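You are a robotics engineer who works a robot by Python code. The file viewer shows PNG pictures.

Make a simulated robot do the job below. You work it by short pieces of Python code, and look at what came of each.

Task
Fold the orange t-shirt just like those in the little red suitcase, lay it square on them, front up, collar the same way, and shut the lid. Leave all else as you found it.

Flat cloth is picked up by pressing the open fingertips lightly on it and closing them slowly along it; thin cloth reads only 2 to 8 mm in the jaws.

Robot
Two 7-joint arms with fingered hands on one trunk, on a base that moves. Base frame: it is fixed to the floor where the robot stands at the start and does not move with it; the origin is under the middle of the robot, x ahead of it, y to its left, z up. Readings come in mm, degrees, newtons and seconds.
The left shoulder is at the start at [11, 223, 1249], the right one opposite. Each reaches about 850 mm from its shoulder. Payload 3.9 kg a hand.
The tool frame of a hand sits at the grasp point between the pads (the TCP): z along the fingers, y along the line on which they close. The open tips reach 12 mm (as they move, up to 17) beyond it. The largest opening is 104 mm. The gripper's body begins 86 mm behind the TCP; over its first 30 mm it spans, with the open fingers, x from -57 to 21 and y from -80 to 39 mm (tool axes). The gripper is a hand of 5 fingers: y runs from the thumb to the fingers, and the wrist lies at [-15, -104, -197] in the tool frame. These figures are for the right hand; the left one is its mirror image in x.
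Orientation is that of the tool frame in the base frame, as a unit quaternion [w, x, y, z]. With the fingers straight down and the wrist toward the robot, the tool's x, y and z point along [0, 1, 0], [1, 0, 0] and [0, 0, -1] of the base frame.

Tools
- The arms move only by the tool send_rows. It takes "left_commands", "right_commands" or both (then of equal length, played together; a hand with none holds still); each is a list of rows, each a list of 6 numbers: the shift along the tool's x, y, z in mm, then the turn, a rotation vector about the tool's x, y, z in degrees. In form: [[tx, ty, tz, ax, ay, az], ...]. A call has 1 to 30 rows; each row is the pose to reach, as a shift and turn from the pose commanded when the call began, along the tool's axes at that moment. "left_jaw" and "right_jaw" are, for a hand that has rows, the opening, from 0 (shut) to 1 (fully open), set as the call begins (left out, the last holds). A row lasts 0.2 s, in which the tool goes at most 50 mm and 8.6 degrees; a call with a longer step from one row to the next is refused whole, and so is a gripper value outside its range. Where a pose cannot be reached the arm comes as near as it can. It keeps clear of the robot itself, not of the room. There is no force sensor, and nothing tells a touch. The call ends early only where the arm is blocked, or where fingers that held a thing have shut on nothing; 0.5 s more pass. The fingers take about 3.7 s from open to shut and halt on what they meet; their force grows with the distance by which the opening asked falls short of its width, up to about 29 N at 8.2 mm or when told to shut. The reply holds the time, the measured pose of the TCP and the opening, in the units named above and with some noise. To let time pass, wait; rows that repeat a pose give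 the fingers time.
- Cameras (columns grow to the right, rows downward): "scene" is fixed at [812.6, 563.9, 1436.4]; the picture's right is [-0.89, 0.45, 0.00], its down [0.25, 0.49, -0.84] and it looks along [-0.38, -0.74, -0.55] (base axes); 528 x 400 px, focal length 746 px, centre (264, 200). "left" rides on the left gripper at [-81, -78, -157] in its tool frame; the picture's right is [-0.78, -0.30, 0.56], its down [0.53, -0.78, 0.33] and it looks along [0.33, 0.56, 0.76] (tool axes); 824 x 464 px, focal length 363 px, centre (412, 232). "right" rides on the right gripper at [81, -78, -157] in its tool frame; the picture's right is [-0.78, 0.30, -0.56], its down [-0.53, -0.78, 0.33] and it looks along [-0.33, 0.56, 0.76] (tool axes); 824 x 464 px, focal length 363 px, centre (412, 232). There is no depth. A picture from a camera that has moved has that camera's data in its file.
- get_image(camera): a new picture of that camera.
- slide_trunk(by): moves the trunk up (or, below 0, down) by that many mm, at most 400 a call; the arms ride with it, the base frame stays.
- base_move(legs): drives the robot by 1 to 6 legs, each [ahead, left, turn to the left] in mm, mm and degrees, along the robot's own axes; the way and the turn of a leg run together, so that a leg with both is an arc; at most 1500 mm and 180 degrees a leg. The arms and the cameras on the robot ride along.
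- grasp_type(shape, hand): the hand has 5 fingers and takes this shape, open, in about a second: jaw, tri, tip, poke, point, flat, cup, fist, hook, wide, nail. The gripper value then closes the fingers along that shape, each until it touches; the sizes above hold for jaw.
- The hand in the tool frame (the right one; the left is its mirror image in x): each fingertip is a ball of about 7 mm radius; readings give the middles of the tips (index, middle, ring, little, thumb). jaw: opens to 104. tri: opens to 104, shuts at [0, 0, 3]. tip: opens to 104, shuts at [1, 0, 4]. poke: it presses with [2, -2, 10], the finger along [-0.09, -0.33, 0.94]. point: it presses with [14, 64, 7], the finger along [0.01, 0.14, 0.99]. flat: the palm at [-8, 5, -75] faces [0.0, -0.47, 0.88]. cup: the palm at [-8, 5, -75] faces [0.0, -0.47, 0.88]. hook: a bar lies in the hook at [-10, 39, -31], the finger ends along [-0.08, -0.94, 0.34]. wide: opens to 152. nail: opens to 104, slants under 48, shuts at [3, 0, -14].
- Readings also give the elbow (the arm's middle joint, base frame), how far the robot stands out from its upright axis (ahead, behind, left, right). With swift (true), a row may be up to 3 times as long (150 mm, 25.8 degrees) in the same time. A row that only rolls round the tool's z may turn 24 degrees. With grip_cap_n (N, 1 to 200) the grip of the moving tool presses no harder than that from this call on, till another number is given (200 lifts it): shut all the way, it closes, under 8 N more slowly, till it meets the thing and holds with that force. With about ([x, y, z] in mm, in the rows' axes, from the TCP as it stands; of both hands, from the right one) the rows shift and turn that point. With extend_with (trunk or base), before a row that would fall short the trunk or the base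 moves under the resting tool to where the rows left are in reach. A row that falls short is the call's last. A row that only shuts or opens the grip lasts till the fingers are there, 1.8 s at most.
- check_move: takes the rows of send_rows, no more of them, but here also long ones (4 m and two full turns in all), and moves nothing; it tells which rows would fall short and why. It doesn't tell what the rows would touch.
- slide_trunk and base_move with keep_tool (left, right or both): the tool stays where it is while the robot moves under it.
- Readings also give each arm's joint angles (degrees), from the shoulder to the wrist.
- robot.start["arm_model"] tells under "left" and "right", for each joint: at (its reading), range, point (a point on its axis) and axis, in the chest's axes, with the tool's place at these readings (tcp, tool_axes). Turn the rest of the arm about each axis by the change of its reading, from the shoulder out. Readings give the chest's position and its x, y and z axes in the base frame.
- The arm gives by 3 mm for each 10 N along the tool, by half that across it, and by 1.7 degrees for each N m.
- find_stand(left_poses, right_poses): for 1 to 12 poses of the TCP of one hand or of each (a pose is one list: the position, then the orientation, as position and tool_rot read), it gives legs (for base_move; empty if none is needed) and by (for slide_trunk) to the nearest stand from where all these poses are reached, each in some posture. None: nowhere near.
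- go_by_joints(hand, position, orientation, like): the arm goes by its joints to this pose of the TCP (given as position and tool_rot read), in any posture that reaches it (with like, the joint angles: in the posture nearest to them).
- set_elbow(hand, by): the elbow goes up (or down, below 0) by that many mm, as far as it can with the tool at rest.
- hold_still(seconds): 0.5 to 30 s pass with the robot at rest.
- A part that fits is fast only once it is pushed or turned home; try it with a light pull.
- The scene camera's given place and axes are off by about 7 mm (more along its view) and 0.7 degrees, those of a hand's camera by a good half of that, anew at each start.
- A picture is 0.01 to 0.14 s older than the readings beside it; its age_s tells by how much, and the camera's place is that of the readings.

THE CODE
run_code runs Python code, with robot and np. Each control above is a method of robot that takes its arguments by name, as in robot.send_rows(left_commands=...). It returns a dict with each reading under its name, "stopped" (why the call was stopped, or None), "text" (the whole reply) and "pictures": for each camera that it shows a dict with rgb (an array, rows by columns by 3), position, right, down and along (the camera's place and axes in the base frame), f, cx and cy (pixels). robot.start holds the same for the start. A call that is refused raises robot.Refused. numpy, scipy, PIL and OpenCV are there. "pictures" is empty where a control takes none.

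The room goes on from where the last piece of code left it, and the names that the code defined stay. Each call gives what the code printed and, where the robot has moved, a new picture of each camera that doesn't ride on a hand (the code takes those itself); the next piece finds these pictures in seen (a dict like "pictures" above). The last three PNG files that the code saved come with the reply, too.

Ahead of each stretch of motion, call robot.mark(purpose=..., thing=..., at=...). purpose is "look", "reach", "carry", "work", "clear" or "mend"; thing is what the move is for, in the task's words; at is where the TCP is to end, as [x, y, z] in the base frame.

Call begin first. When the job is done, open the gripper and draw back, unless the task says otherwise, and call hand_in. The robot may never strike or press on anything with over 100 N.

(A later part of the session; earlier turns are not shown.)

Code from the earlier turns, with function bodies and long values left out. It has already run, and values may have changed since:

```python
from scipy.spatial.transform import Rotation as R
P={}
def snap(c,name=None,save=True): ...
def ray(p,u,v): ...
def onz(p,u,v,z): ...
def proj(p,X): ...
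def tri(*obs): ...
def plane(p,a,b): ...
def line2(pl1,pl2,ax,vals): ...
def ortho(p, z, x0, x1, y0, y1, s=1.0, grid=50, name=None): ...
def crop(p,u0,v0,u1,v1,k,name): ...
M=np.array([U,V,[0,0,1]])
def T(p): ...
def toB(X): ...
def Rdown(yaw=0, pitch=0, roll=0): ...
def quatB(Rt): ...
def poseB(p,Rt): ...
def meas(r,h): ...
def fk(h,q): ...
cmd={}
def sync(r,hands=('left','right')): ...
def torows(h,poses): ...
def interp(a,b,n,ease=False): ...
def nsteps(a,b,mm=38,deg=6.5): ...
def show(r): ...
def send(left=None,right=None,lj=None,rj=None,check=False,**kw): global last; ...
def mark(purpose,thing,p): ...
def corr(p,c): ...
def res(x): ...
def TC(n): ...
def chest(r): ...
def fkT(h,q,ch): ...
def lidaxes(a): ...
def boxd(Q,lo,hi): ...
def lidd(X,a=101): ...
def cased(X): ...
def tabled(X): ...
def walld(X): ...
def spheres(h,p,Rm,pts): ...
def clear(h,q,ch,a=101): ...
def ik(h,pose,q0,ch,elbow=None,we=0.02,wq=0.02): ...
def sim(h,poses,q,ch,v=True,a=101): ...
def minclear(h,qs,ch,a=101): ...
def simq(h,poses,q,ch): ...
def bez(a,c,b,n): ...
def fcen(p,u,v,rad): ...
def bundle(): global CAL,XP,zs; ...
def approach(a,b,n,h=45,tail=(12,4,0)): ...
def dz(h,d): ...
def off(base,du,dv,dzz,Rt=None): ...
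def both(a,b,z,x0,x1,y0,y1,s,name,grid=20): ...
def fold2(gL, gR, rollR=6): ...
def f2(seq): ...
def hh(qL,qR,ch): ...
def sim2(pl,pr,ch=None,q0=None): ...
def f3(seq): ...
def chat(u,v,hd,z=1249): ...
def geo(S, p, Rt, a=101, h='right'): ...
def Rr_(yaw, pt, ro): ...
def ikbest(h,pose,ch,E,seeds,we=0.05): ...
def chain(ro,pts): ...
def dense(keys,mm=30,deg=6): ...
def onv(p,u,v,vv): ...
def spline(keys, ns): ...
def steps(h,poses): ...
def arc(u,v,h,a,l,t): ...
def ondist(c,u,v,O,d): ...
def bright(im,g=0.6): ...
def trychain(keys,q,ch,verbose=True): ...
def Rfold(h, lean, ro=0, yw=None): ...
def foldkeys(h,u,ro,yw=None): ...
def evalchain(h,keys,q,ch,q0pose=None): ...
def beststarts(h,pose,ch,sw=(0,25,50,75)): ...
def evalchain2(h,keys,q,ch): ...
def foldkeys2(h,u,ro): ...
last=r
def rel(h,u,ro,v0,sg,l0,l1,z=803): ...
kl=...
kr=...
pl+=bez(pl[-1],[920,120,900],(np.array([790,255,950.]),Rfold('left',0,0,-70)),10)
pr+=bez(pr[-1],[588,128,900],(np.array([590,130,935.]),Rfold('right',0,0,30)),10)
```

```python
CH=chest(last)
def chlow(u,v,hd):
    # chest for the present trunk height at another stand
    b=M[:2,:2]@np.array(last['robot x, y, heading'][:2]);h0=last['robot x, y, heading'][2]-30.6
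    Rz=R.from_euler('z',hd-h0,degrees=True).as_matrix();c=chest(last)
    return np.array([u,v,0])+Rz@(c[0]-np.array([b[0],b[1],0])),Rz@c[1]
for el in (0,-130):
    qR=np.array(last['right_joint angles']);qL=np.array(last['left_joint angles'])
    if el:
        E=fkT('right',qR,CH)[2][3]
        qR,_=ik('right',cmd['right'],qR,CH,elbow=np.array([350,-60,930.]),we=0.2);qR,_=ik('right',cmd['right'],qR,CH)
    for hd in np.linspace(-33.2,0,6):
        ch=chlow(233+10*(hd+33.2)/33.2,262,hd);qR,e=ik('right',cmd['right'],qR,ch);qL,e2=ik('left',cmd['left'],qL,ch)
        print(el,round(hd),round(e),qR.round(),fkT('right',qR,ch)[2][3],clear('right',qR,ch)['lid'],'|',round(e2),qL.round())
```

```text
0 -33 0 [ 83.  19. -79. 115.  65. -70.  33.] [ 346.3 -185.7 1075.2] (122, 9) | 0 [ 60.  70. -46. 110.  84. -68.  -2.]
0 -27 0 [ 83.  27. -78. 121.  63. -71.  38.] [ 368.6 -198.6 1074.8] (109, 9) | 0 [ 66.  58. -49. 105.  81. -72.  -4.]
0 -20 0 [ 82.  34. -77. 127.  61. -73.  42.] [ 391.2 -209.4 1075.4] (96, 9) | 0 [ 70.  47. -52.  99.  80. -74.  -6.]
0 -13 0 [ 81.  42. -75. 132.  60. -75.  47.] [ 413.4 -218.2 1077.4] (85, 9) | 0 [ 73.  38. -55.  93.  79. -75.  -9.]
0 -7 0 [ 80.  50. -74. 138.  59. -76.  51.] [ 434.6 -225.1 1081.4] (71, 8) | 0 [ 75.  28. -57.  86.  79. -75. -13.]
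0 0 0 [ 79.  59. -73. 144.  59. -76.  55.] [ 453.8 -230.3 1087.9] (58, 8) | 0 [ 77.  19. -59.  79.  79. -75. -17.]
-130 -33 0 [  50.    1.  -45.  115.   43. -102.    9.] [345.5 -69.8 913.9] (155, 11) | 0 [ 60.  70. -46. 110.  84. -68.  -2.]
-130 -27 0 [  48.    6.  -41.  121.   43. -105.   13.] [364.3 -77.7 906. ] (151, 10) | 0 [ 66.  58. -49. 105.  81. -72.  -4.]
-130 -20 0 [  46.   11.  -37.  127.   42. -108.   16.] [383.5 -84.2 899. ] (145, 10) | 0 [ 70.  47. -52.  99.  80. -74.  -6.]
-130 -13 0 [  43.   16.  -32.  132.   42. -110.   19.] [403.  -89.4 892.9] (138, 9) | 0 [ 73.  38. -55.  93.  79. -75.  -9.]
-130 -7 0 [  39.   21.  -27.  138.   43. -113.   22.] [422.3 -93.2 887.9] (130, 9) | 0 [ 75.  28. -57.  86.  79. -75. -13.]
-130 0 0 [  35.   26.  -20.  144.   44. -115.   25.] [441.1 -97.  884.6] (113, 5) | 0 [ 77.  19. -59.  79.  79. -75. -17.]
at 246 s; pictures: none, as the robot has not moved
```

```python
def Rhalf(h,pt=3,yw=18,ro=12):
    sg=1 if h=='right' else -1
    # wrist leans outward by ro, is yawed outward by yw; pt>0: fingers point away (+u)
    Rb=R.from_euler('z',sg*yw,degrees=True).as_matrix()@R.from_euler('x',sg*ro,degrees=True).as_matrix()@Rdown(0,0,0)
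    return R.from_euler('y',-pt,degrees=True).as_matrix()@Rb
for h in ('left','right'):
    Rt=Rhalf(h);sg=1 if h=='right' else -1
    print(h,'wrist',Rt@[-15*sg,-104,-197],'cam',Rt@[81*sg,-78,-157])
    print(np.array([Rt@np.array([x*sg,y,z]) for x,y,z in [(6,29,4),(-11,29,4),(-28,29,0.3),(-42,31,-12),(0,-29.5,2.8)]]))
aL=(np.array([745,282,885.]),Rhalf('left'));aR=(np.array([745,130,885.]),Rhalf('right'))
pl=interp(cmd['left'],aL,10,True);pr=interp(cmd['right'],aR,10,True)
print(steps('left',pl),steps('right',pr));qL,qR=sim2(pl,pr)
for el in (0,1):
    q=qR.copy();ql=qL.copy()
    if el:
        q,_=ik('right',aR,q,CH,elbow=np.array([420,30,930.]),we=0.2);q,_=ik('right',aR,q,CH)
    for hd in np.linspace(-33.2,0,4):
        ch=chlow(233+10*(hd+33.2)/33.2,262,hd);q,e=ik('right',aR,q,ch);ql,e2=ik('left',aL,ql,ch)
        print(el,round(hd),round(e),q.round(),fkT('right',q,ch)[2][3],clear('right',q,ch)['lid'],'|',round(e2),ql.round(),hh(ql,q,ch))
```

```text
left wrist [-91.5  85.  185. ] cam [-97.4 -20.2 165.5]
[[ 25.6 -15.3  -1.3]
 [ 30.9   0.5  -4.6]
 [ 36.3  17.   -4.2]
 [ 42.7  31.9   5.2]
 [-28.1   8.6  -4.2]]
right wrist [-91.5 -85.  185. ] cam [-97.4  20.2 165.5]
[[ 25.6  15.3  -1.3]
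 [ 30.9  -0.5  -4.6]
 [ 36.3 -17.   -4.2]
 [ 42.7 -31.9   5.2]
 [-28.1  -8.6  -4.2]]
(np.float64(10.4), np.float64(6.6)) (np.float64(20.2), np.float64(2.0))
L 0.0 [ 43.  79. -48. 134.  42. -66.  78.] [ 605.   666.5 1078.1] {'lid': (364, 23), 'case': (369, 21), 'tab': (123, 20), 'wall': (271, 20)}
R 0.0 [ 78.   4. -77.  76.  68. -56.  22.] [ 398.1 -116.4 1041.1] {'lid': (70, 9), 'case': (226, 20), 'tab': (123, 20), 'wall': (166, 5)}
hands (50, 23, 23)
0 -33 0 [ 78.   4. -77.  76.  68. -56.  22.] [ 398.  -116.2 1041.1] (70, 9) | 0 [ 43.  79. -48. 134.  42. -66.  78.] (50, 23, 23)
0 -22 0 [ 76.  19. -75.  89.  62. -58.  32.] [ 424.9 -151.7 1036. ] (48, 9) | 0 [ 53.  60. -53. 126.  42. -73.  68.] (50, 23, 23)
0 -11 0 [ 73.  35. -73. 101.  59. -59.  41.] [ 452.2 -179.6 1035.7] (25, 8) | 0 [ 59.  44. -59. 117.  42. -75.  60.] (50, 23, 23)
0 0 0 [ 70.  50. -71. 112.  56. -59.  48.] [ 477.9 -201.2 1044.8] (4, 8) | 0 [ 64.  30. -63. 108.  43. -74.  54.] (50, 23, 23)
1 -33 0 [ 49. -19. -28.  76.  27. -85.  -6.] [388.5  29.7 923.2] (126, 13) | 0 [ 43.  79. -48. 134.  42. -66.  78.] (50, 23, 23)
1 -22 0 [ 44. -10. -22.  89.  25. -91.  -2.] [407.   20.1 895. ] (126, 13) | 0 [ 53.  60. -53. 126.  42. -73.  68.] (50, 23, 23)
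1 -11 0 [ 39.  -2. -15. 101.  24. -96.   1.] [426.1  13.9 871.7] (124, 10) | 0 [ 59.  44. -59. 117.  42. -75.  60.] (50, 23, 23)
1 0 0 [  33.    5.   -5.  112.   25. -100.    3.] [444.7  10.9 852.8] (122, 10) | 0 [ 64.  30. -63. 108.  43. -74.  54.] (50, 23, 23)
at 246 s; pictures: none, as the robot has not moved
```

```python
def halfkeys(h):
    v=268 if h=='left' else 143
    return [(np.array([745,v+(14 if h=='left' else -13),885.]),Rhalf(h)),(np.array([760,v,795.]),Rhalf(h)),(np.array([745,v,880.]),Rhalf(h,8)),(np.array([712,v,1005.]),Rhalf(h,18)),(np.array([820,v,905.]),Rhalf(h,6)),(np.array([935,v,808.]),Rhalf(h,-3)),(np.array([925,v,900.]),Rhalf(h,8))]
for (bu,bv,hd,dzt) in [(243,262,0,0),(243,262,0,50),(243,262,3,0)]:
    ch=chlow(bu,bv,hd);ch=(ch[0]+[-dzt*0.17,0,dzt],ch[1]);print(bu,bv,hd,dzt)
    for h in ('left','right'):
        ks=halfkeys(h)
        for s,q,er in beststarts(h,ks[0],ch,(15,35) if h=='right' else (60,)):
            print('  ',h,s,q.round().astype(int).tolist(),fkT(h,q,ch)[2][3],evalchain2(h,ks,q,ch))
```

```text
243 262 0 0
   left 60 [61, 29, -60, 108, 42, -76, 52] [527.1 626.8 977.3] ('e0', [97, 23, 83, 20, 107, 26, 113], (350, 23), 133, (33, 20))
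   right 15 [33, 11, -10, 112, 30, -97, 9] [446.2 -22.5 859.2] ('e0', [92, 25, 134, 14, 134, 9, 158], (98, 5), 133, (33, 20))
   right 35 [38, 27, -24, 112, 41, -87, 23] [ 452.9 -100.9  895.4] ('e0', [97, 30, 119, 14, 121, 19, 142], (60, 5), 133, (33, 20))
243 262 0 50
   left 60 [57, 28, -62, 104, 37, -69, 51] [ 506.3  624.8 1006.9] ('e5', [95, 14, 81, 5, 102, 32, 114], (350, 23), 133, (33, 20))
   right 15 [29, 11, -10, 108, 28, -89, 6] [414.4 -20.9 895.3] ('e0', [90, 23, 134, 16, 132, 18, 155], (105, 5), 133, (33, 20))
   right 35 [34, 26, -25, 108, 38, -80, 20] [425.1 -96.8 929.5] ('e0', [95, 26, 119, 16, 119, 27, 146], (72, 7), 133, (33, 20))
243 262 3 0
   left 60 [63, 25, -62, 105, 42, -75, 51] [519.2 623.7 979.7] ('e0', [93, 14, 81, 15, 104, 28, 114], (350, 23), 133, (33, 20))
   right 15 [31, 13, -7, 115, 30, -98, 10] [450.5 -22.6 855.1] ('e0', [90, 29, 137, 12, 134, 8, 157], (96, 5), 133, (33, 5))
   right 35 [35, 29, -20, 115, 41, -88, 24] [ 457.1 -102.4  891.9] ('e0', [94, 35, 122, 12, 122, 18, 141], (56, 5), 133, (33, 20))
at 246 s; pictures: none, as the robot has not moved
```

```python
mark('reach','orange t-shirt',aR[0])
r=send(left=pl,right=pr)
r=robot.set_elbow(hand='right',by=-105);last=r;show(r)
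```

```text
t 249.2 stopped None base [233.  261.6] -33.2 chest [ 227.2  268.7 1133.9]
  left [743.9 280.8 883.4] open 44.9 err [-1.1 -1.2 -1.6] 0.1 elbow [ 605.5  664.3 1077. ] q [ 42.4  78.5 -48.1 134.   41.6 -66.8  78.2]
  right [743.4 129.  883.9] open 45.4 err [-1.6 -1.  -1.1] 0.2 elbow [ 395.  -119.8 1040. ] q [ 77.3   4.7 -77.2  77.4  66.9 -55.8  22.9]
t 250.6 stopped None base [233.  261.6] -33.2 chest [ 227.3  269.4 1133.8]
  left [744.  281.3 883.6] open 44.9 err [-1.  -0.7 -1.4] 0.1 elbow [ 605.5  664.3 1077. ] q [ 42.5  78.4 -48.1 134.   41.6 -66.9  78.2]
  right [743.3 130.2 884.7] open 45.4 err [-1.7  0.2 -0.3] 0.2 elbow [385.7 -29.5 939. ] q [ 54.8  -8.8 -41.9  77.4  39.9 -78.7   4.7]
at 251 s; pictures: scene
```

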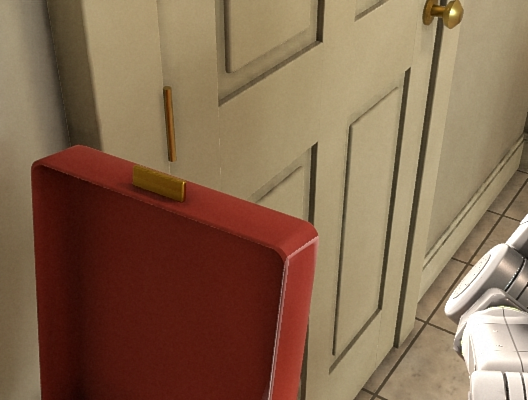

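```python
r=robot.base_move(legs=[[11,4,31.5]],keep_tool='both');last=r;sync(r);show(r);CH=chest(r);print(clear('right',r['right_joint angles'],CH))
snap('left','L78');snap('right','R78')
both('L78','R78',790,600,1000,60,360,1.5,'o78',grid=20)
```

```text
t 255.6 stopped None base [244.5 262.5] -1.5 chest [ 237.   263.4 1133.6]
  left [743.6 283.3 883.7] open 44.9 err [0. 0. 0.] 0.0 elbow [533.8 633.5 983. ] q [ 61.5  31.1 -60.9 110.5  41.6 -75.9  54.8]
  right [743.9 132.2 884.5] open 45.4 err [0. 0. 0.] 0.0 elbow [448.1 -81.4 884. ] q [ 37.2  22.  -21.3 111.8  38.5 -89.5  19.3]
{'lid': (80, 9), 'case': (181, 8), 'tab': (60, 5), 'wall': (266, 5)}
at 256 s; pictures: scene, L78.png, R78.png, o78.png
```

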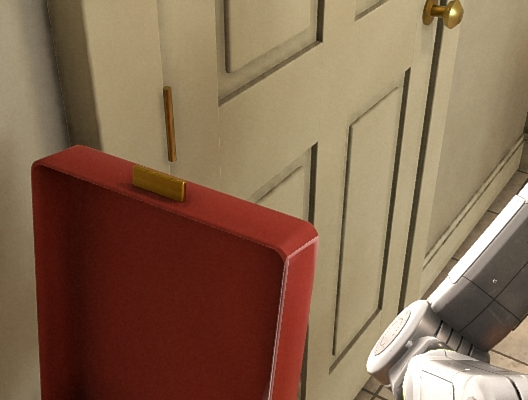

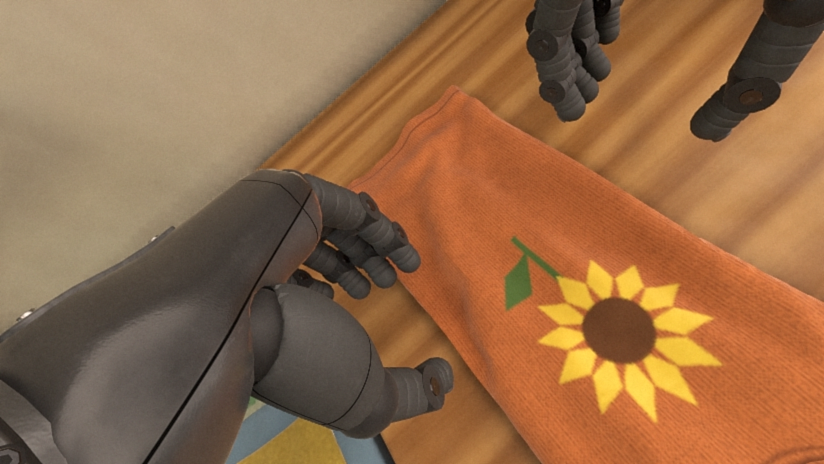

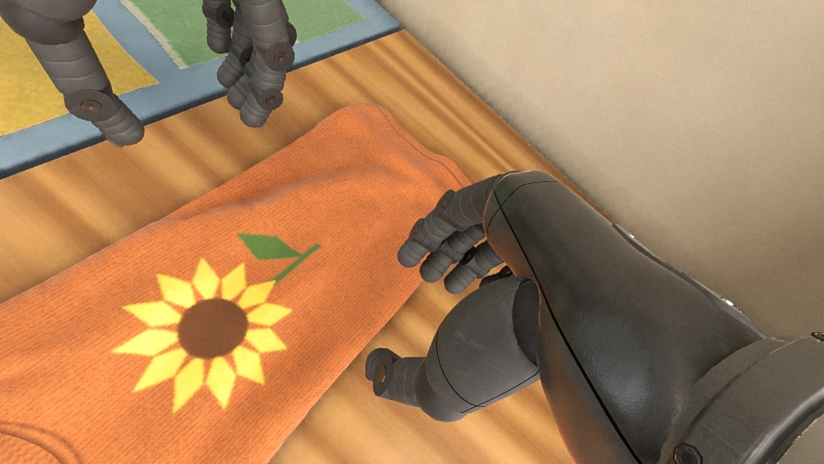

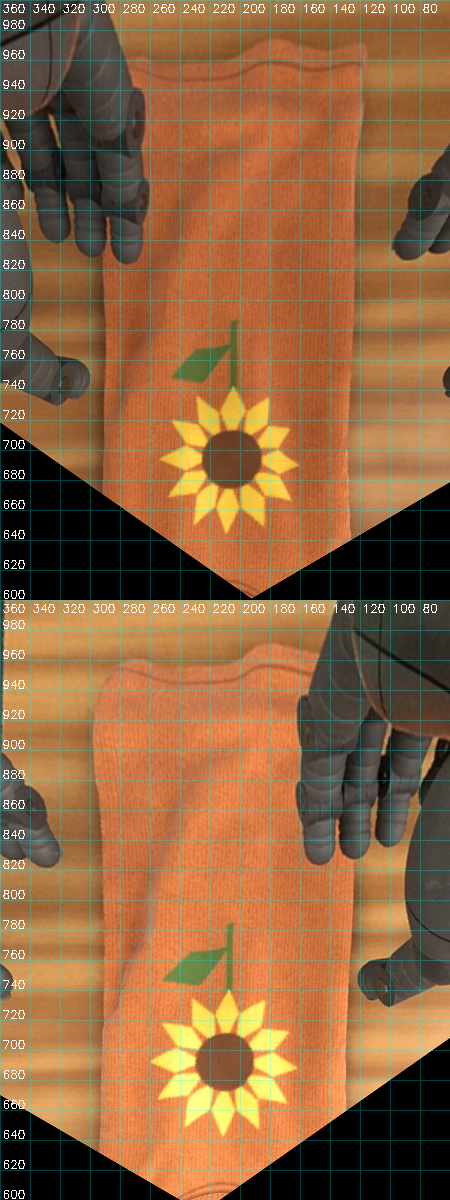

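```python
gL=(np.array([760,269,792.8]),Rhalf('left'));gR=(np.array([760,147,792.5]),Rhalf('right'))
pl=approach(cmd['left'],gL,4,h=50,tail=(9,3,0));pr=approach(cmd['right'],gR,4,h=50,tail=(9,3,0))
print(steps('left',pl),steps('right',pr));sim2(pl,pr)
t=send(left=pl,right=pr,check=True)
```

```text
(np.float64(21.9), np.float64(0.1)) (np.float64(22.1), np.float64(0.2))
L 0.0 [ 54.  28. -65. 100.  33. -63.  53.] [517.9 615.7 946.7] {'lid': (351, 23), 'case': (374, 21), 'tab': (31, 20), 'wall': (304, 20)}
R 0.0 [ 31.  20. -25. 102.  32. -75.  15.] [420.5 -67.2 859.7] {'lid': (87, 9), 'case': (165, 10), 'tab': (31, 20), 'wall': (272, 5)}
hands (20, 23, 23)
every row is in reach
at 256 s; pictures: scene
```

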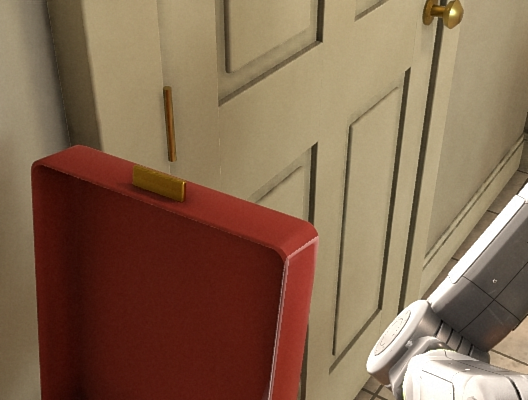

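```python
mark('reach','orange t-shirt',gL[0])
r=send(left=pl,right=pr)
snap('left','L79');snap('right','R79')
```

```text
t 257.2 stopped None base [244.5 262.5] -1.5 chest [ 235.8  263.6 1133.8]
  left [759.6 268.9 795. ] open 45.0 err [-0.4 -0.1  2.2] 0.4 elbow [517.3 615.4 944. ] q [ 53.7  27.7 -64.6 100.5  32.9 -64.   52.2]
  right [760.4 147.1 795.3] open 45.6 err [0.4 0.1 2.8] 0.4 elbow [421.1 -67.8 861. ] q [ 30.6  19.8 -25.1 102.4  32.6 -75.2  15.2]
at 257 s; pictures: scene, L79.png, R79.png
```

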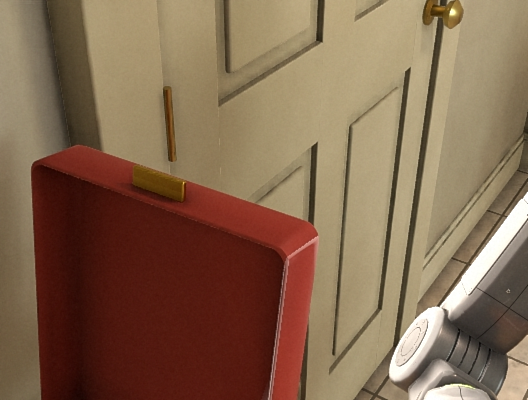

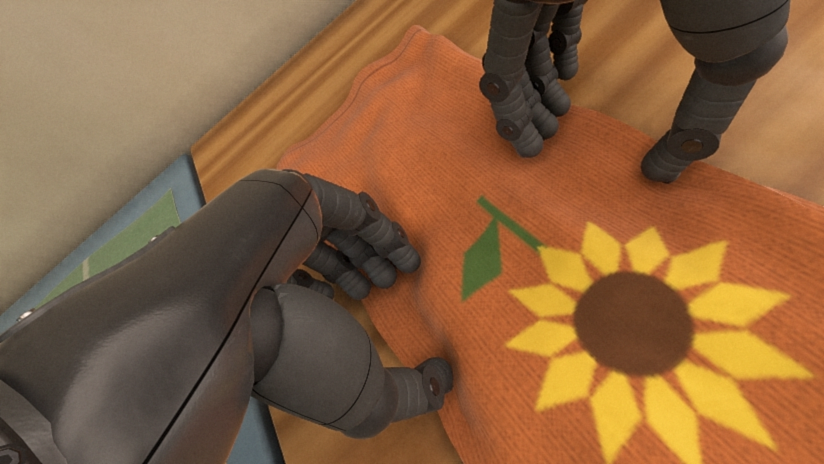

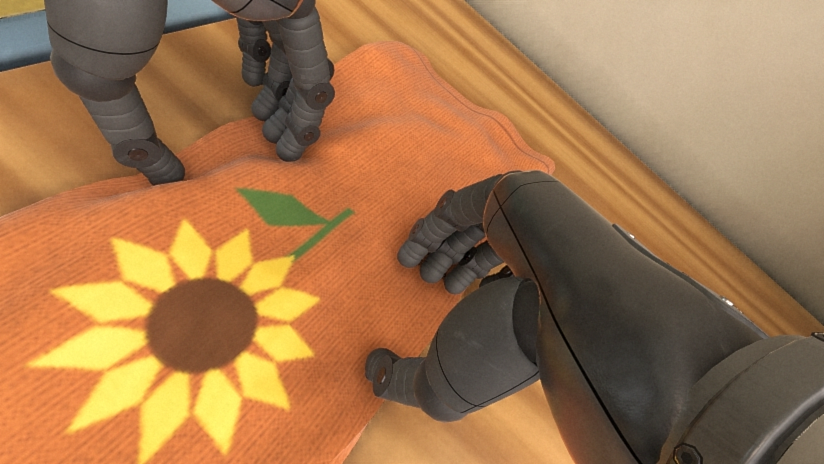

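```python
mark('work','orange t-shirt',[712,269,1005])
r=send(left=[gL]*2,right=[gR]*2,lj=0,rj=0,grip_cap_n=18)
print('\n'.join(l for l in last['text'].split('\n') if 'fingertips' in l))
snap('left','L80');snap('right','R80')
```

```text
t 260.5 stopped None base [244.5 262.5] -1.5 chest [ 235.6  263.6 1133.6]
  left [759.  267.6 795.4] open 0.0 err [-1.  -1.4  2.6] 0.4 elbow [517.3 615.4 944. ] q [ 53.7  27.7 -64.6 100.5  32.9 -63.9  52.3]
  right [760.8 147.9 796.5] open 0.0 err [0.8 0.9 4. ] 0.6 elbow [421.1 -67.8 861. ] q [ 30.7  19.7 -25.1 102.4  32.6 -75.1  15.2]
left_fingertips: [[-2.3, 4.8, 4.1], [10.9, 5.2, 2.3], [27.3, 0.1, -0.1], [42.0, 0.7, -12.8], [2.3, -8.6, 4.4]]
right_fingertips: [[1.9, 4.0, 4.4], [-11.1, 6.4, 3.4], [-28.5, 1.3, 1.6], [-42.9, 2.0, -11.9], [-0.5, -11.5, 4.2]]
at 261 s; pictures: scene, L80.png, R80.png
```

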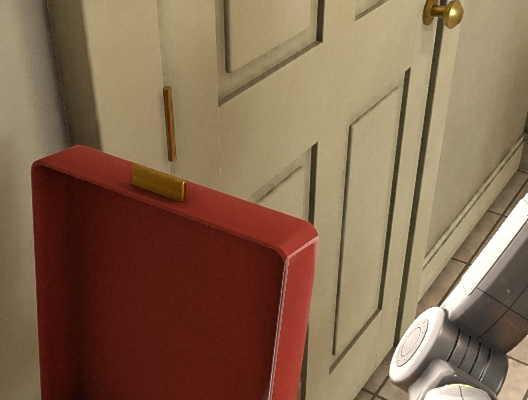

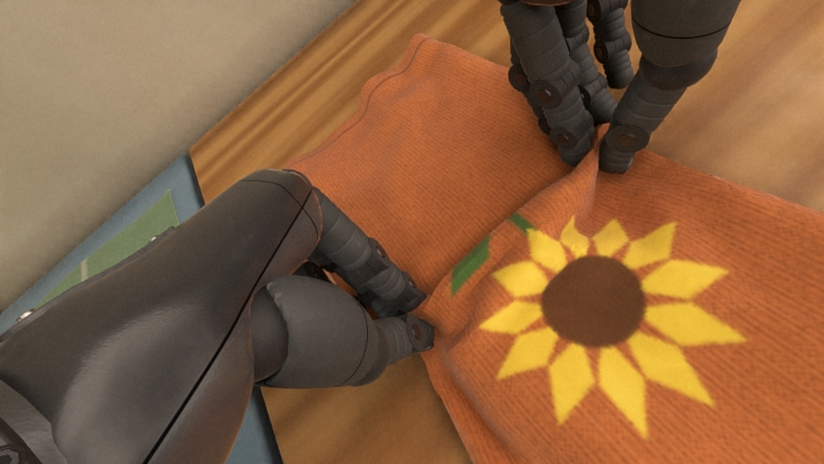

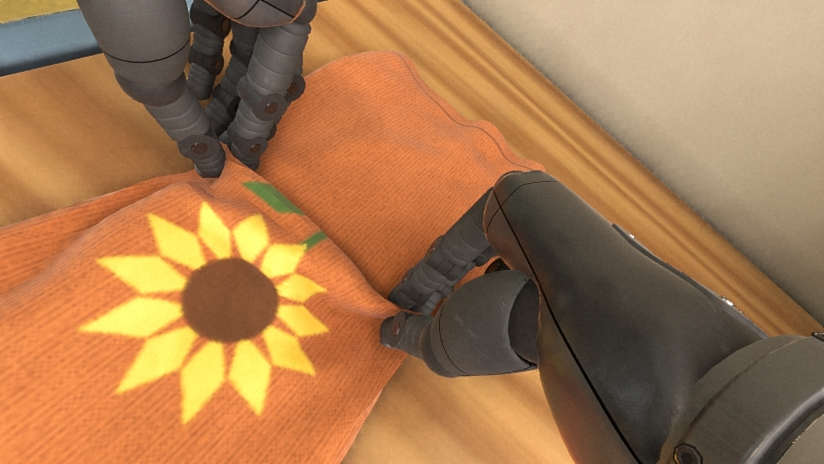

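```python
CH=chest(last)
kl=[gL,(np.array([757,270,815.]),Rhalf('left',4)),(np.array([750,271,855.]),Rhalf('left',7))]
kr=[gR,(np.array([757,146,815.]),Rhalf('right',4)),(np.array([750,145,855.]),Rhalf('right',7))]
pl=spline(kl,[2,3]);pr=spline(kr,[2,3])
r=send(left=pl,right=pr)
print('\n'.join(l for l in last['text'].split('\n') if 'fingertips' in l))
snap('left','L81');snap('right','R81');crop(P['R81'],120,80,330,260,4,'c81')
```

```text
t 262.7 stopped None base [244.5 262.5] -1.5 chest [ 237.   263.4 1133.1]
  left [749.6 272.  855. ] open 0.0 err [-0.4  1.   0. ] 0.3 elbow [525.3 626.9 963. ] q [ 57.7  29.9 -62.9 109.5  33.4 -71.1  55.2]
  right [750.  146.3 854.9] open 0.0 err [ 0.   1.3 -0.1] 0.1 elbow [430.4 -75.6 869. ] q [ 32.9  21.1 -23.8 111.7  32.6 -81.8  18.6]
left_fingertips: [[-2.3, 4.8, 4.1], [10.9, 5.2, 2.3], [27.3, 0.1, -0.1], [42.0, 0.7, -12.8], [3.3, -9.3, 3.9]]
right_fingertips: [[1.9, 4.0, 4.4], [-11.1, 6.4, 3.4], [-27.4, 1.1, 0.5], [-42.9, 2.0, -11.9], [-2.3, -12.9, 4.5]]
at 263 s; pictures: scene, L81.png, R81.png, c81.png
```

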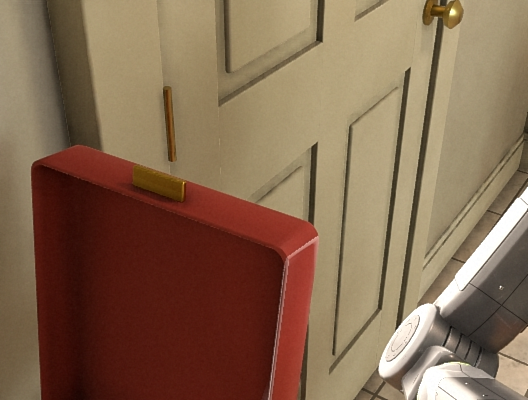

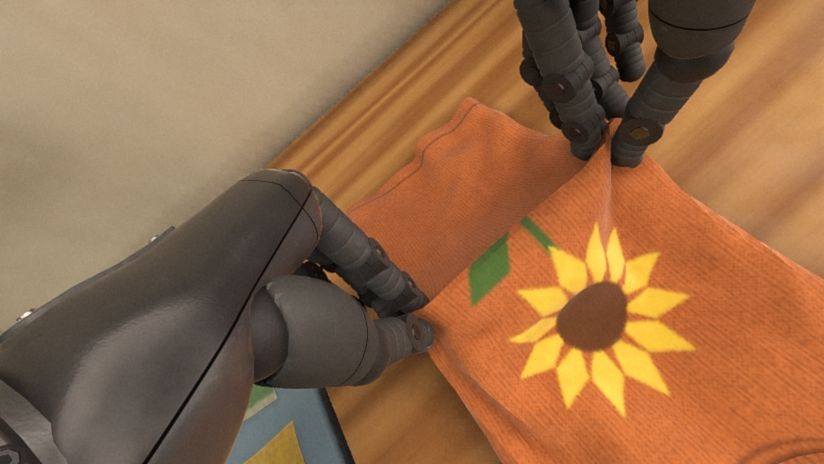

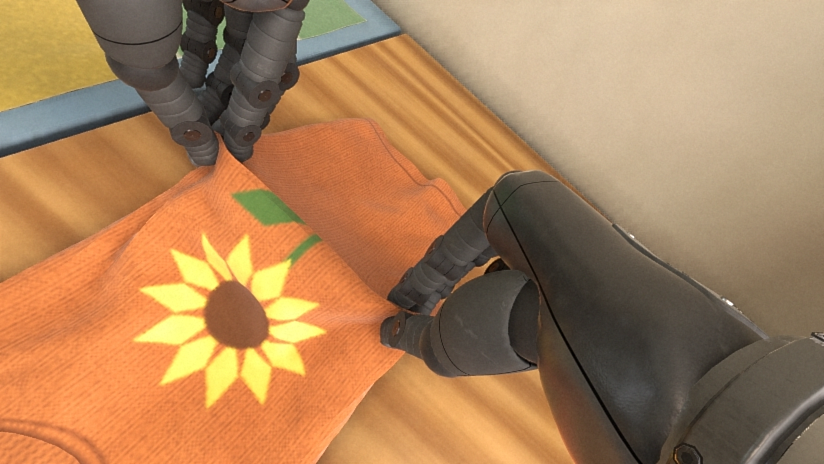

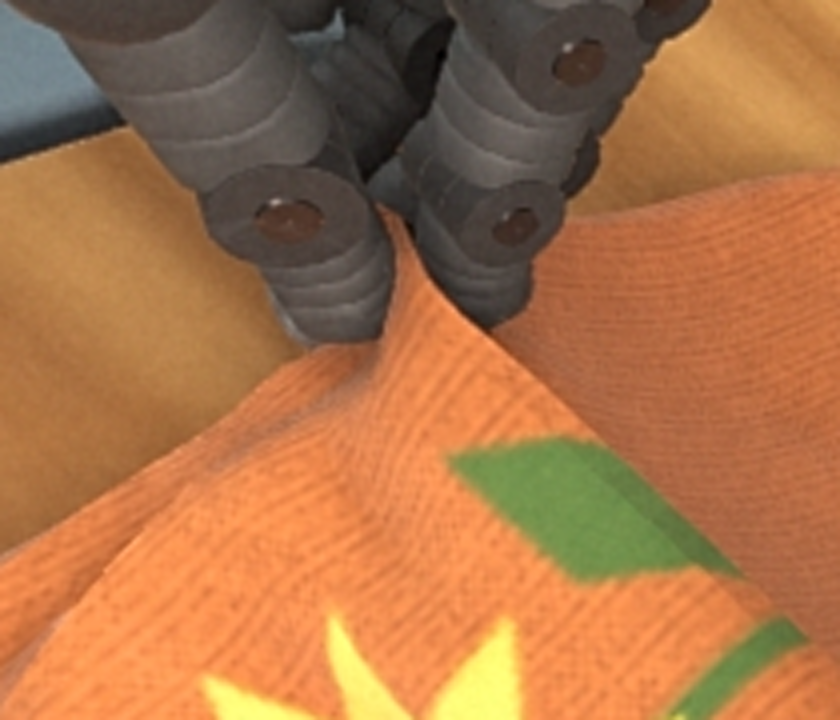

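```python
CH=chest(last)
kl=[cmd['left'],(np.array([725,271,920.]),Rhalf('left',10)),(np.array([698,271,985.]),Rhalf('left',13))]
kr=[cmd['right'],(np.array([725,145,920.]),Rhalf('right',10)),(np.array([698,145,985.]),Rhalf('right',13))]
pl=spline(kl,[4,5]);pr=spline(kr,[4,5]);sim2(pl,pr)
r=send(left=pl,right=pr)
snap('left','L82');snap('right','R82')
```

```text
L 0.0 [ 68.  30. -57. 126.  39. -90.  62.] [ 552.7  624.3 1011.9] {'lid': (353, 23), 'case': (386, 21), 'tab': (114, 20), 'wall': (323, 20)}
R 0.0 [  43.   21.  -20.  129.   37. -101.   28.] [473.4 -79.9 902.6] {'lid': (85, 5), 'case': (165, 5), 'tab': (59, 5), 'wall': (267, 5)}
hands (24, 23, 23)
t 265.1 stopped None base [244.5 262.5] -1.5 chest [ 236.7  263.4 1133.1]
  left [697.5 272.6 985.1] open 0.0 err [-0.5  1.6  0.1] 0.3 elbow [ 552.9  624.5 1011. ] q [ 68.1  29.4 -56.8 126.5  38.8 -90.5  62. ]
  right [697.6 146.3 985.1] open 0.0 err [-0.4  1.3  0.1] 0.3 elbow [474.5 -79.7 903. ] q [  43.2   21.5  -20.1  129.5   37.2 -101.4   28.3]
at 267 s; pictures: scene, L82.png, R82.png
```

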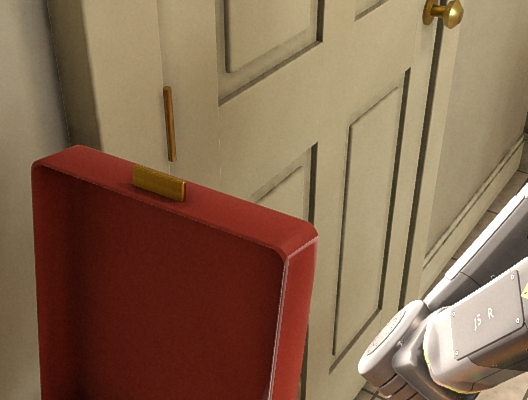

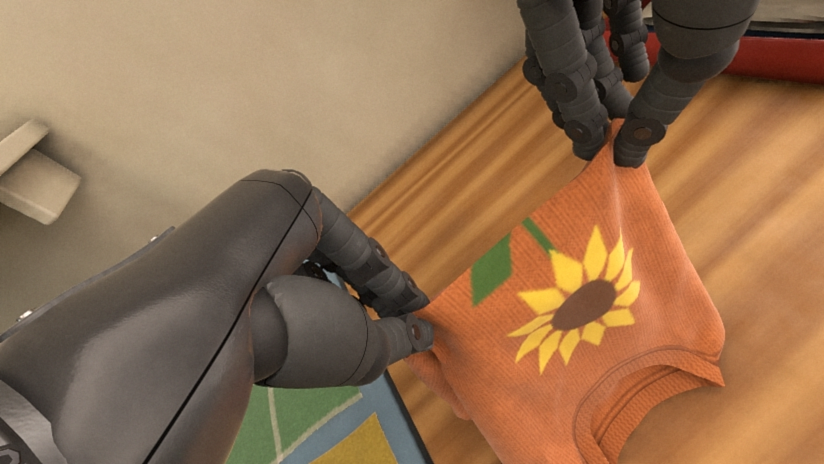

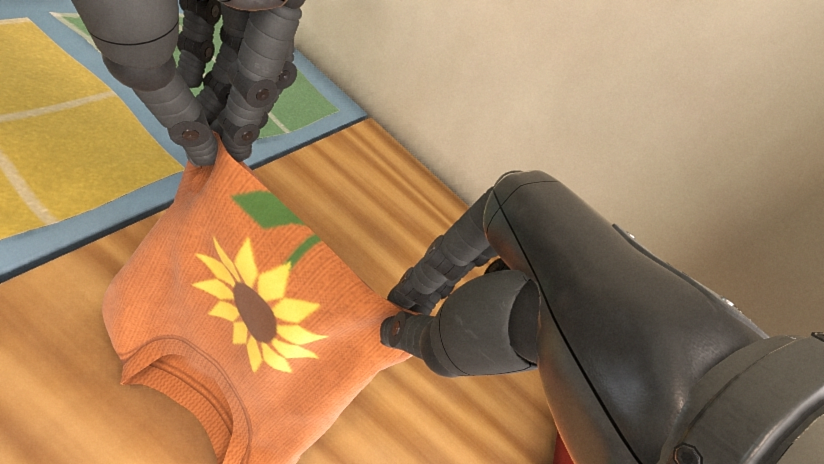

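```python
L=TC('L82');Rc=TC('R82')
print('R tip',onz(L,724,386,784),onz(L,724,386,795),'L tip',onz(Rc,121,384,784),onz(Rc,121,384,795))
print('R shoulder',[onz(L,724,335,z).round() for z in (800,815,830)],'L shoulder',[onz(Rc,104,305,z).round() for z in (800,815,830)])
print('hem L',[onz(L,463,418,z).round() for z in (790,810,830)],[onz(L,408,368,z).round() for z in (790,830,880)])
print('flower',tri((L,584,304),(Rc,254,313)))
crop(P['L82'],380,310,560,464,4,'c82')
CH=chest(last)
kl=[cmd['left'],(np.array([765,271,957.]),Rhalf('left',10)),(np.array([852,271,882.]),Rhalf('left',4)),(np.array([932,271,807.]),Rhalf('left',-3))]
kr=[cmd['right'],(np.array([765,145,957.]),Rhalf('right',10)),(np.array([852,145,882.]),Rhalf('right',4)),(np.array([932,145,807.]),Rhalf('right',-3))]
pl=spline(kl,[4,6,7]);pr=spline(kr,[4,6,7]);print(steps('left',pl));sim2(pl,pr)
```

```text
R tip [625.4 157.  784. ] [624.1 160.1 795. ] L tip [626.6 256.7 784. ] [625. 254. 795.]
R shoulder [array([643., 131., 800.]), array([641., 137., 815.]), array([638., 142., 830.])] L shoulder [array([652., 309., 800.]), array([649., 303., 815.]), array([645., 297., 830.])]
hem L [array([730., 324., 790.]), array([721., 320., 810.]), array([712., 316., 830.])] [array([807., 345., 790.]), array([781., 334., 830.]), array([747., 319., 880.])]
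flower (array([668. , 206.1, 930.1]), [array([2.2, 2.1]), array([ 2.1, -2. ])])
(np.float64(19.6), np.float64(1.1))
L 0.0 [ 71.   5. -57.  39.  57. -54.  14.] [ 587.3  488.2 1014.1] {'lid': (354, 23), 'case': (371, 21), 'tab': (40, 20), 'wall': (128, 20)}
R 0.0 [ 65.   5. -25.  40.  40. -64.  -5.] [561.2  11.5 984.1] {'lid': (69, 5), 'case': (153, 5), 'tab': (40, 20), 'wall': (128, 20)}
hands (24, 23, 23)
at 267 s; pictures: c82.png
```

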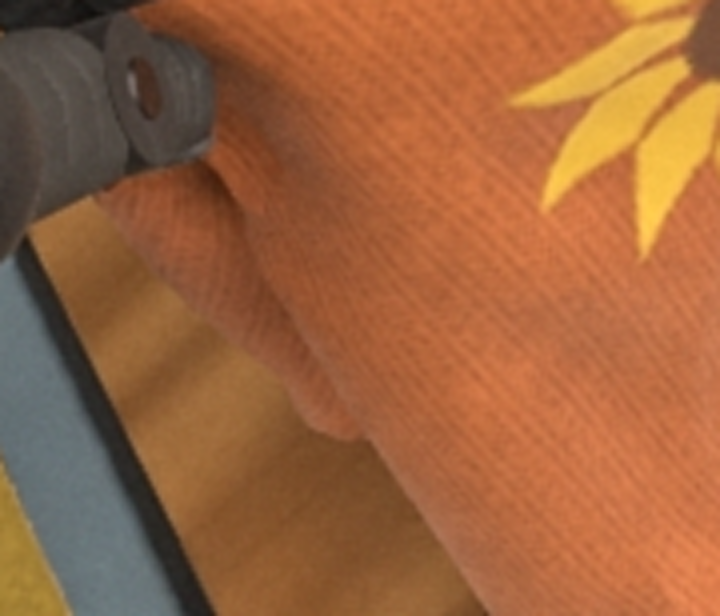

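```python
mark('work','orange t-shirt',pl[-1][0])
r=send(left=pl[:9],right=pr[:9])
snap('left','L83');snap('right','R83')
```

```text
t 269.5 stopped None base [244.5 262.5] -1.5 chest [ 237.4  263.5 1133.9]
  left [838.4 272.2 894.7] open 0.0 err [-0.5  1.2 -0.4] 0.3 elbow [560.8 590.8 997. ] q [ 66.4  23.1 -58.7  89.1  44.4 -68.2  41.9]
  right [838.6 146.4 895.3] open 0.0 err [-0.3  1.4  0.2] 0.2 elbow [504.5 -48.6 921. ] q [ 49.4  15.9 -24.6  90.3  36.9 -81.7  12.9]
at 269 s; pictures: scene, L83.png, R83.png
```

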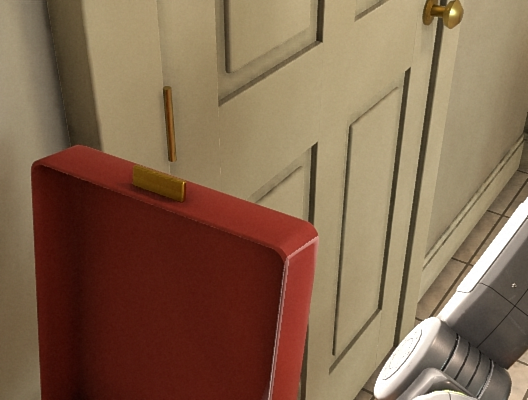

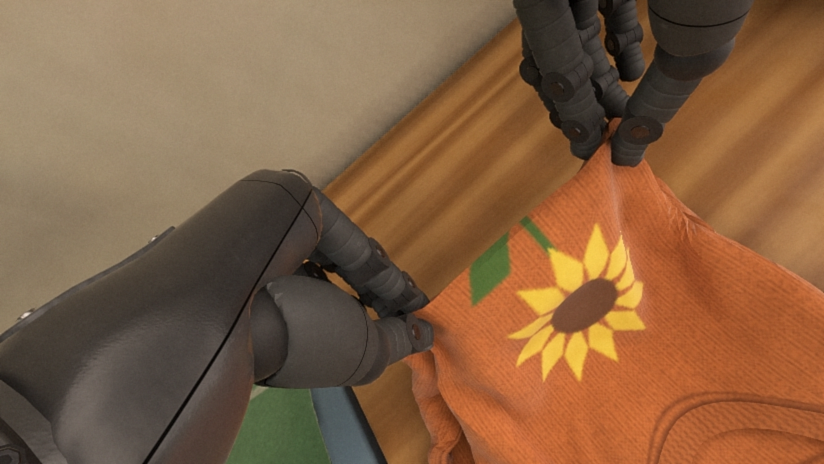

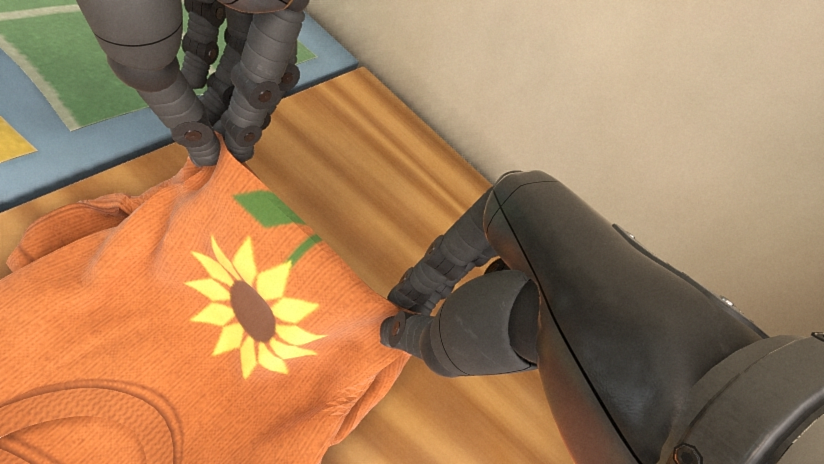

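```python
both('L83','R83',790,640,900,60,380,2,'o83',grid=20)
crop(P['R83'],0,130,240,330,4,'c83R');crop(P['L83'],380,330,520,464,4,'c83L')
```

```text
at 269 s; pictures: o83.png, c83R.png, c83L.png
```

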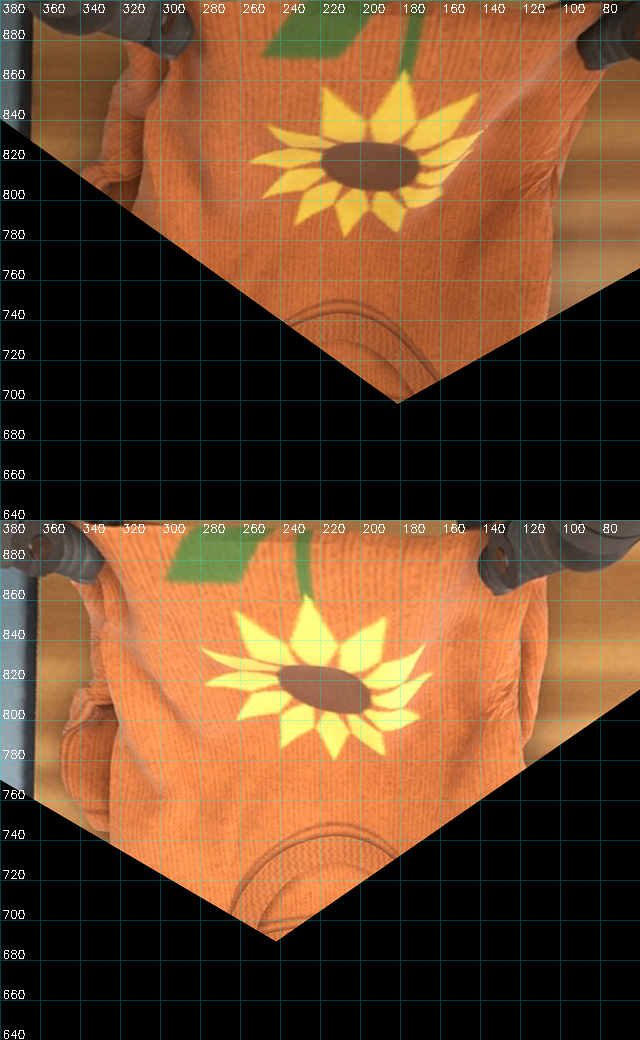

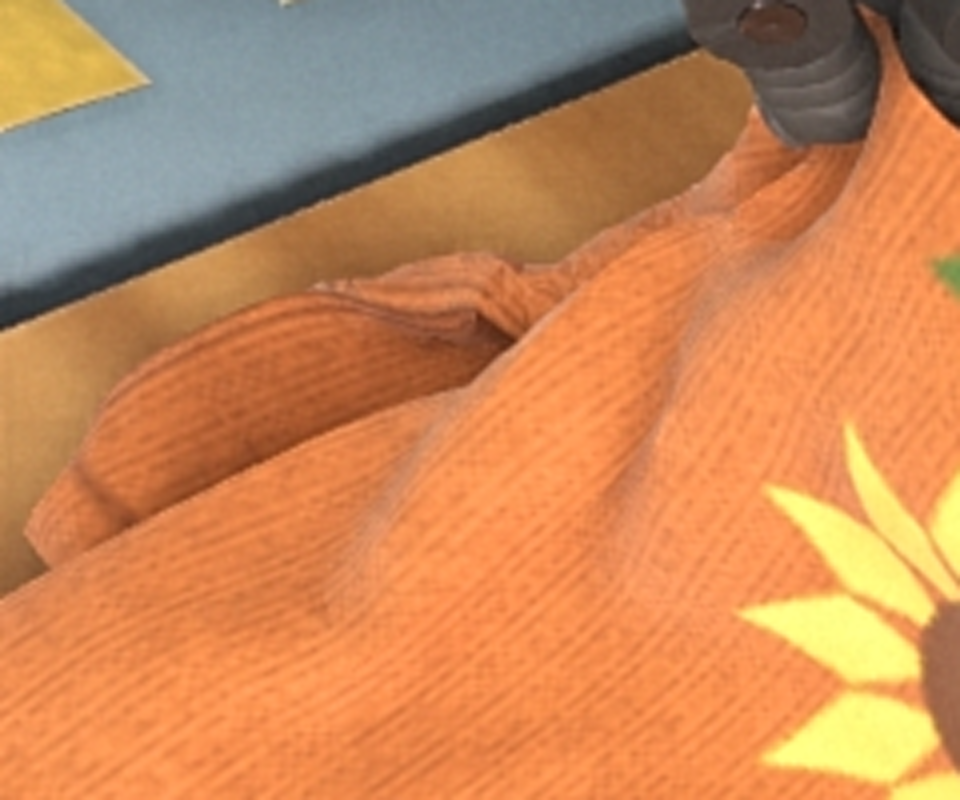

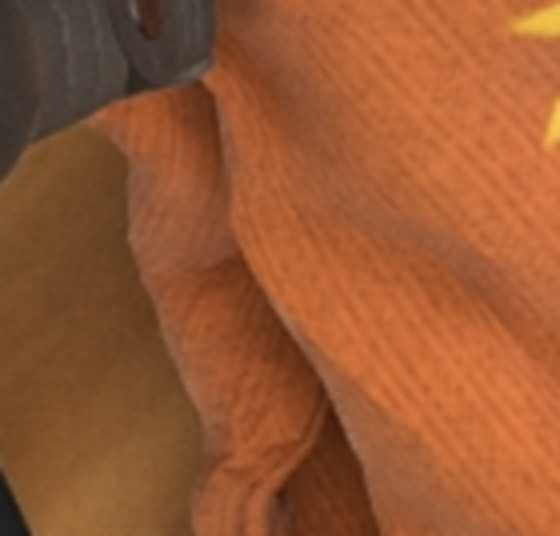

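```python
r=send(left=pl[9:],right=pr[9:])
snap('left','L84');snap('right','R84')
both('L84','R84',795,680,1000,60,380,2,'o84',grid=20)
```

```text
t 271.5 stopped None base [244.5 262.5] -1.5 chest [ 238.7  263.3 1133.1]
  left [932.5 271.8 807.6] open 0.0 err [0.5 0.8 0.6] 0.1 elbow [ 587.2  493.9 1012. ] q [ 71.2   5.8 -57.1  41.2  56.8 -54.6  15. ]
  right [932.9 146.9 807.1] open 0.0 err [0.9 1.9 0.1] 0.4 elbow [561.3   6.1 985. ] q [ 64.7   6.2 -28.9  41.5  43.3 -63.9  -4. ]
at 272 s; pictures: scene, L84.png, R84.png, o84.png
```

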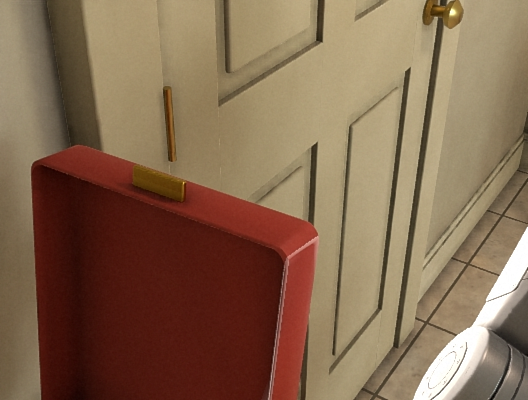

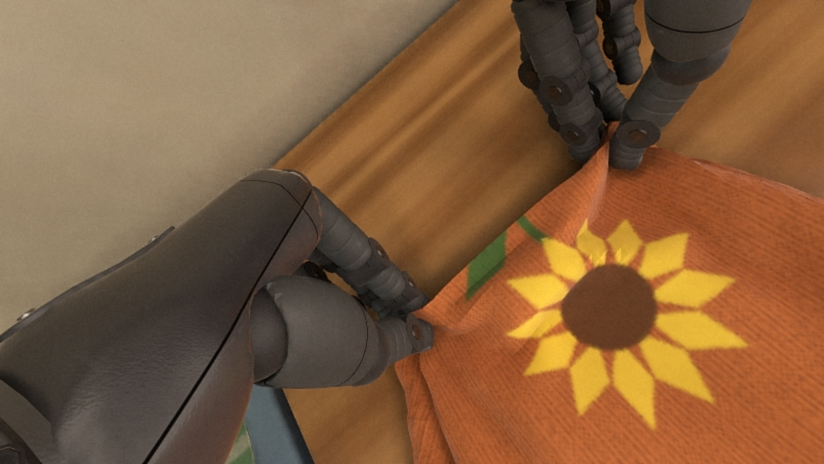

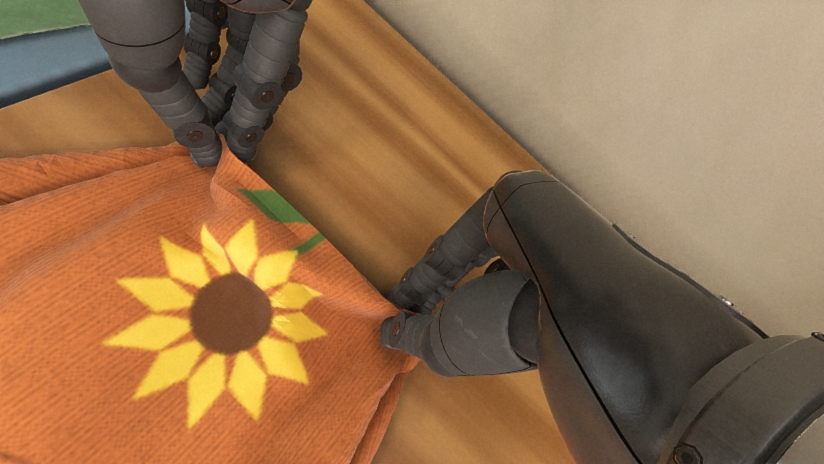

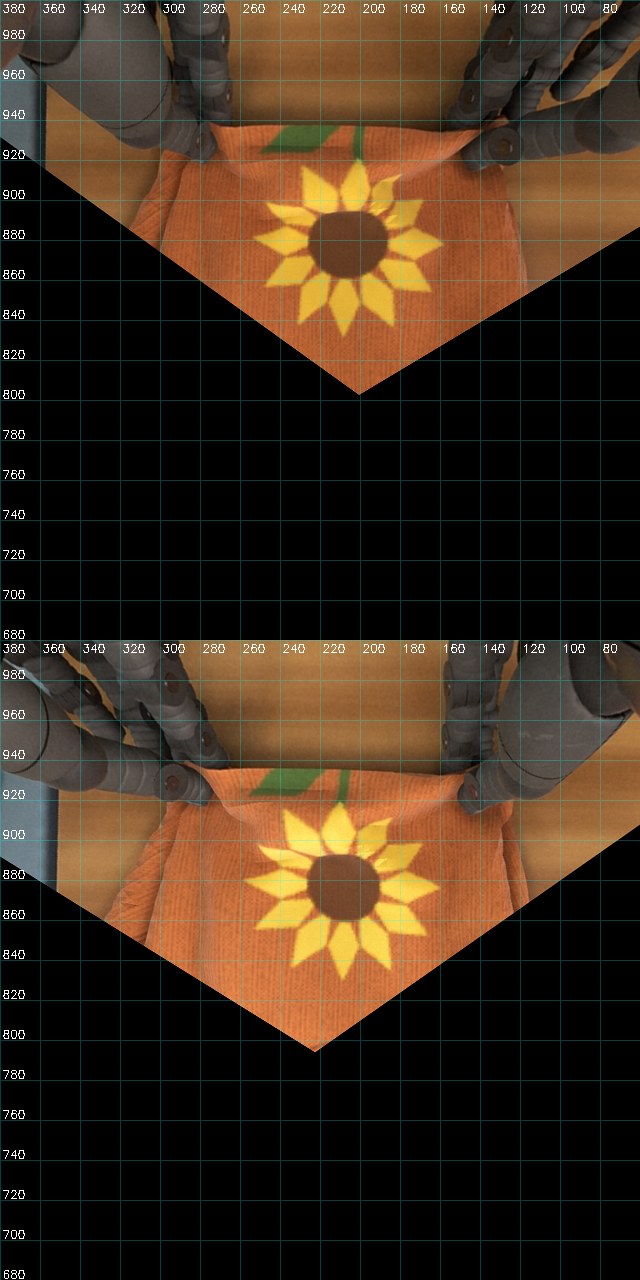

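```python
CH=chest(last)
l0,r0=cmd['left'],cmd['right']
pl=interp(l0,off(l0,14,0,0),4)+[off(l0,14,0,12),off(l0,10,2,32)];pr=interp(r0,off(r0,14,0,0),4)+[off(r0,14,0,12),off(r0,10,-2,32)]
pl+=bez(pl[-1],[925,280,905],(np.array([760,330,915.]),Rfold('left',0,0,-55)),8)
pr+=bez(pr[-1],[925,140,905],(np.array([740,150,915.]),Rfold('right',-5,0,30)),8)
print(steps('left',pl),steps('right',pr));sim2(pl,pr)
mark('clear','orange t-shirt',pl[-1][0])
r=send(left=pl,right=pr,lj=0.33,rj=0.33)
snap('left','L85');snap('right','R85')
both('L85','R85',795,680,1000,60,380,2,'o85',grid=20)
```

```text
(np.float64(40.8), np.float64(4.9)) (np.float64(43.8), np.float64(2.0))
L 0.0 [ 67.  35. -55. 100.  69. -74.   1.] [ 538.6  651.7 1012.5] {'lid': (402, 23), 'case': (370, 21), 'tab': (40, 20), 'wall': (114, 20)}
R 0.0 [ 46.  24. -28. 111.  44. -92.  15.] [482.4 -90.2 915.1] {'lid': (45, 5), 'case': (147, 5), 'tab': (40, 20), 'wall': (114, 20)}
hands (24, 23, 23)
t 275.4 stopped None base [244.5 262.5] -1.5 chest [ 236.9  263.7 1134.4]
  left [759.4 330.8 915.8] open 34.4 err [-0.6  0.8  0.8] 0.3 elbow [ 538.   654.3 1017. ] q [ 67.4  35.3 -56.2 100.7  69.2 -73.1   2. ]
  right [739.6 151.6 915.5] open 35.5 err [-0.4  1.6  0.5] 0.1 elbow [480.8 -86.8 915. ] q [ 45.6  23.2 -27.9 111.7  43.4 -92.6  14.5]
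at 275 s; pictures: scene, L85.png, R85.png, o85.png
```

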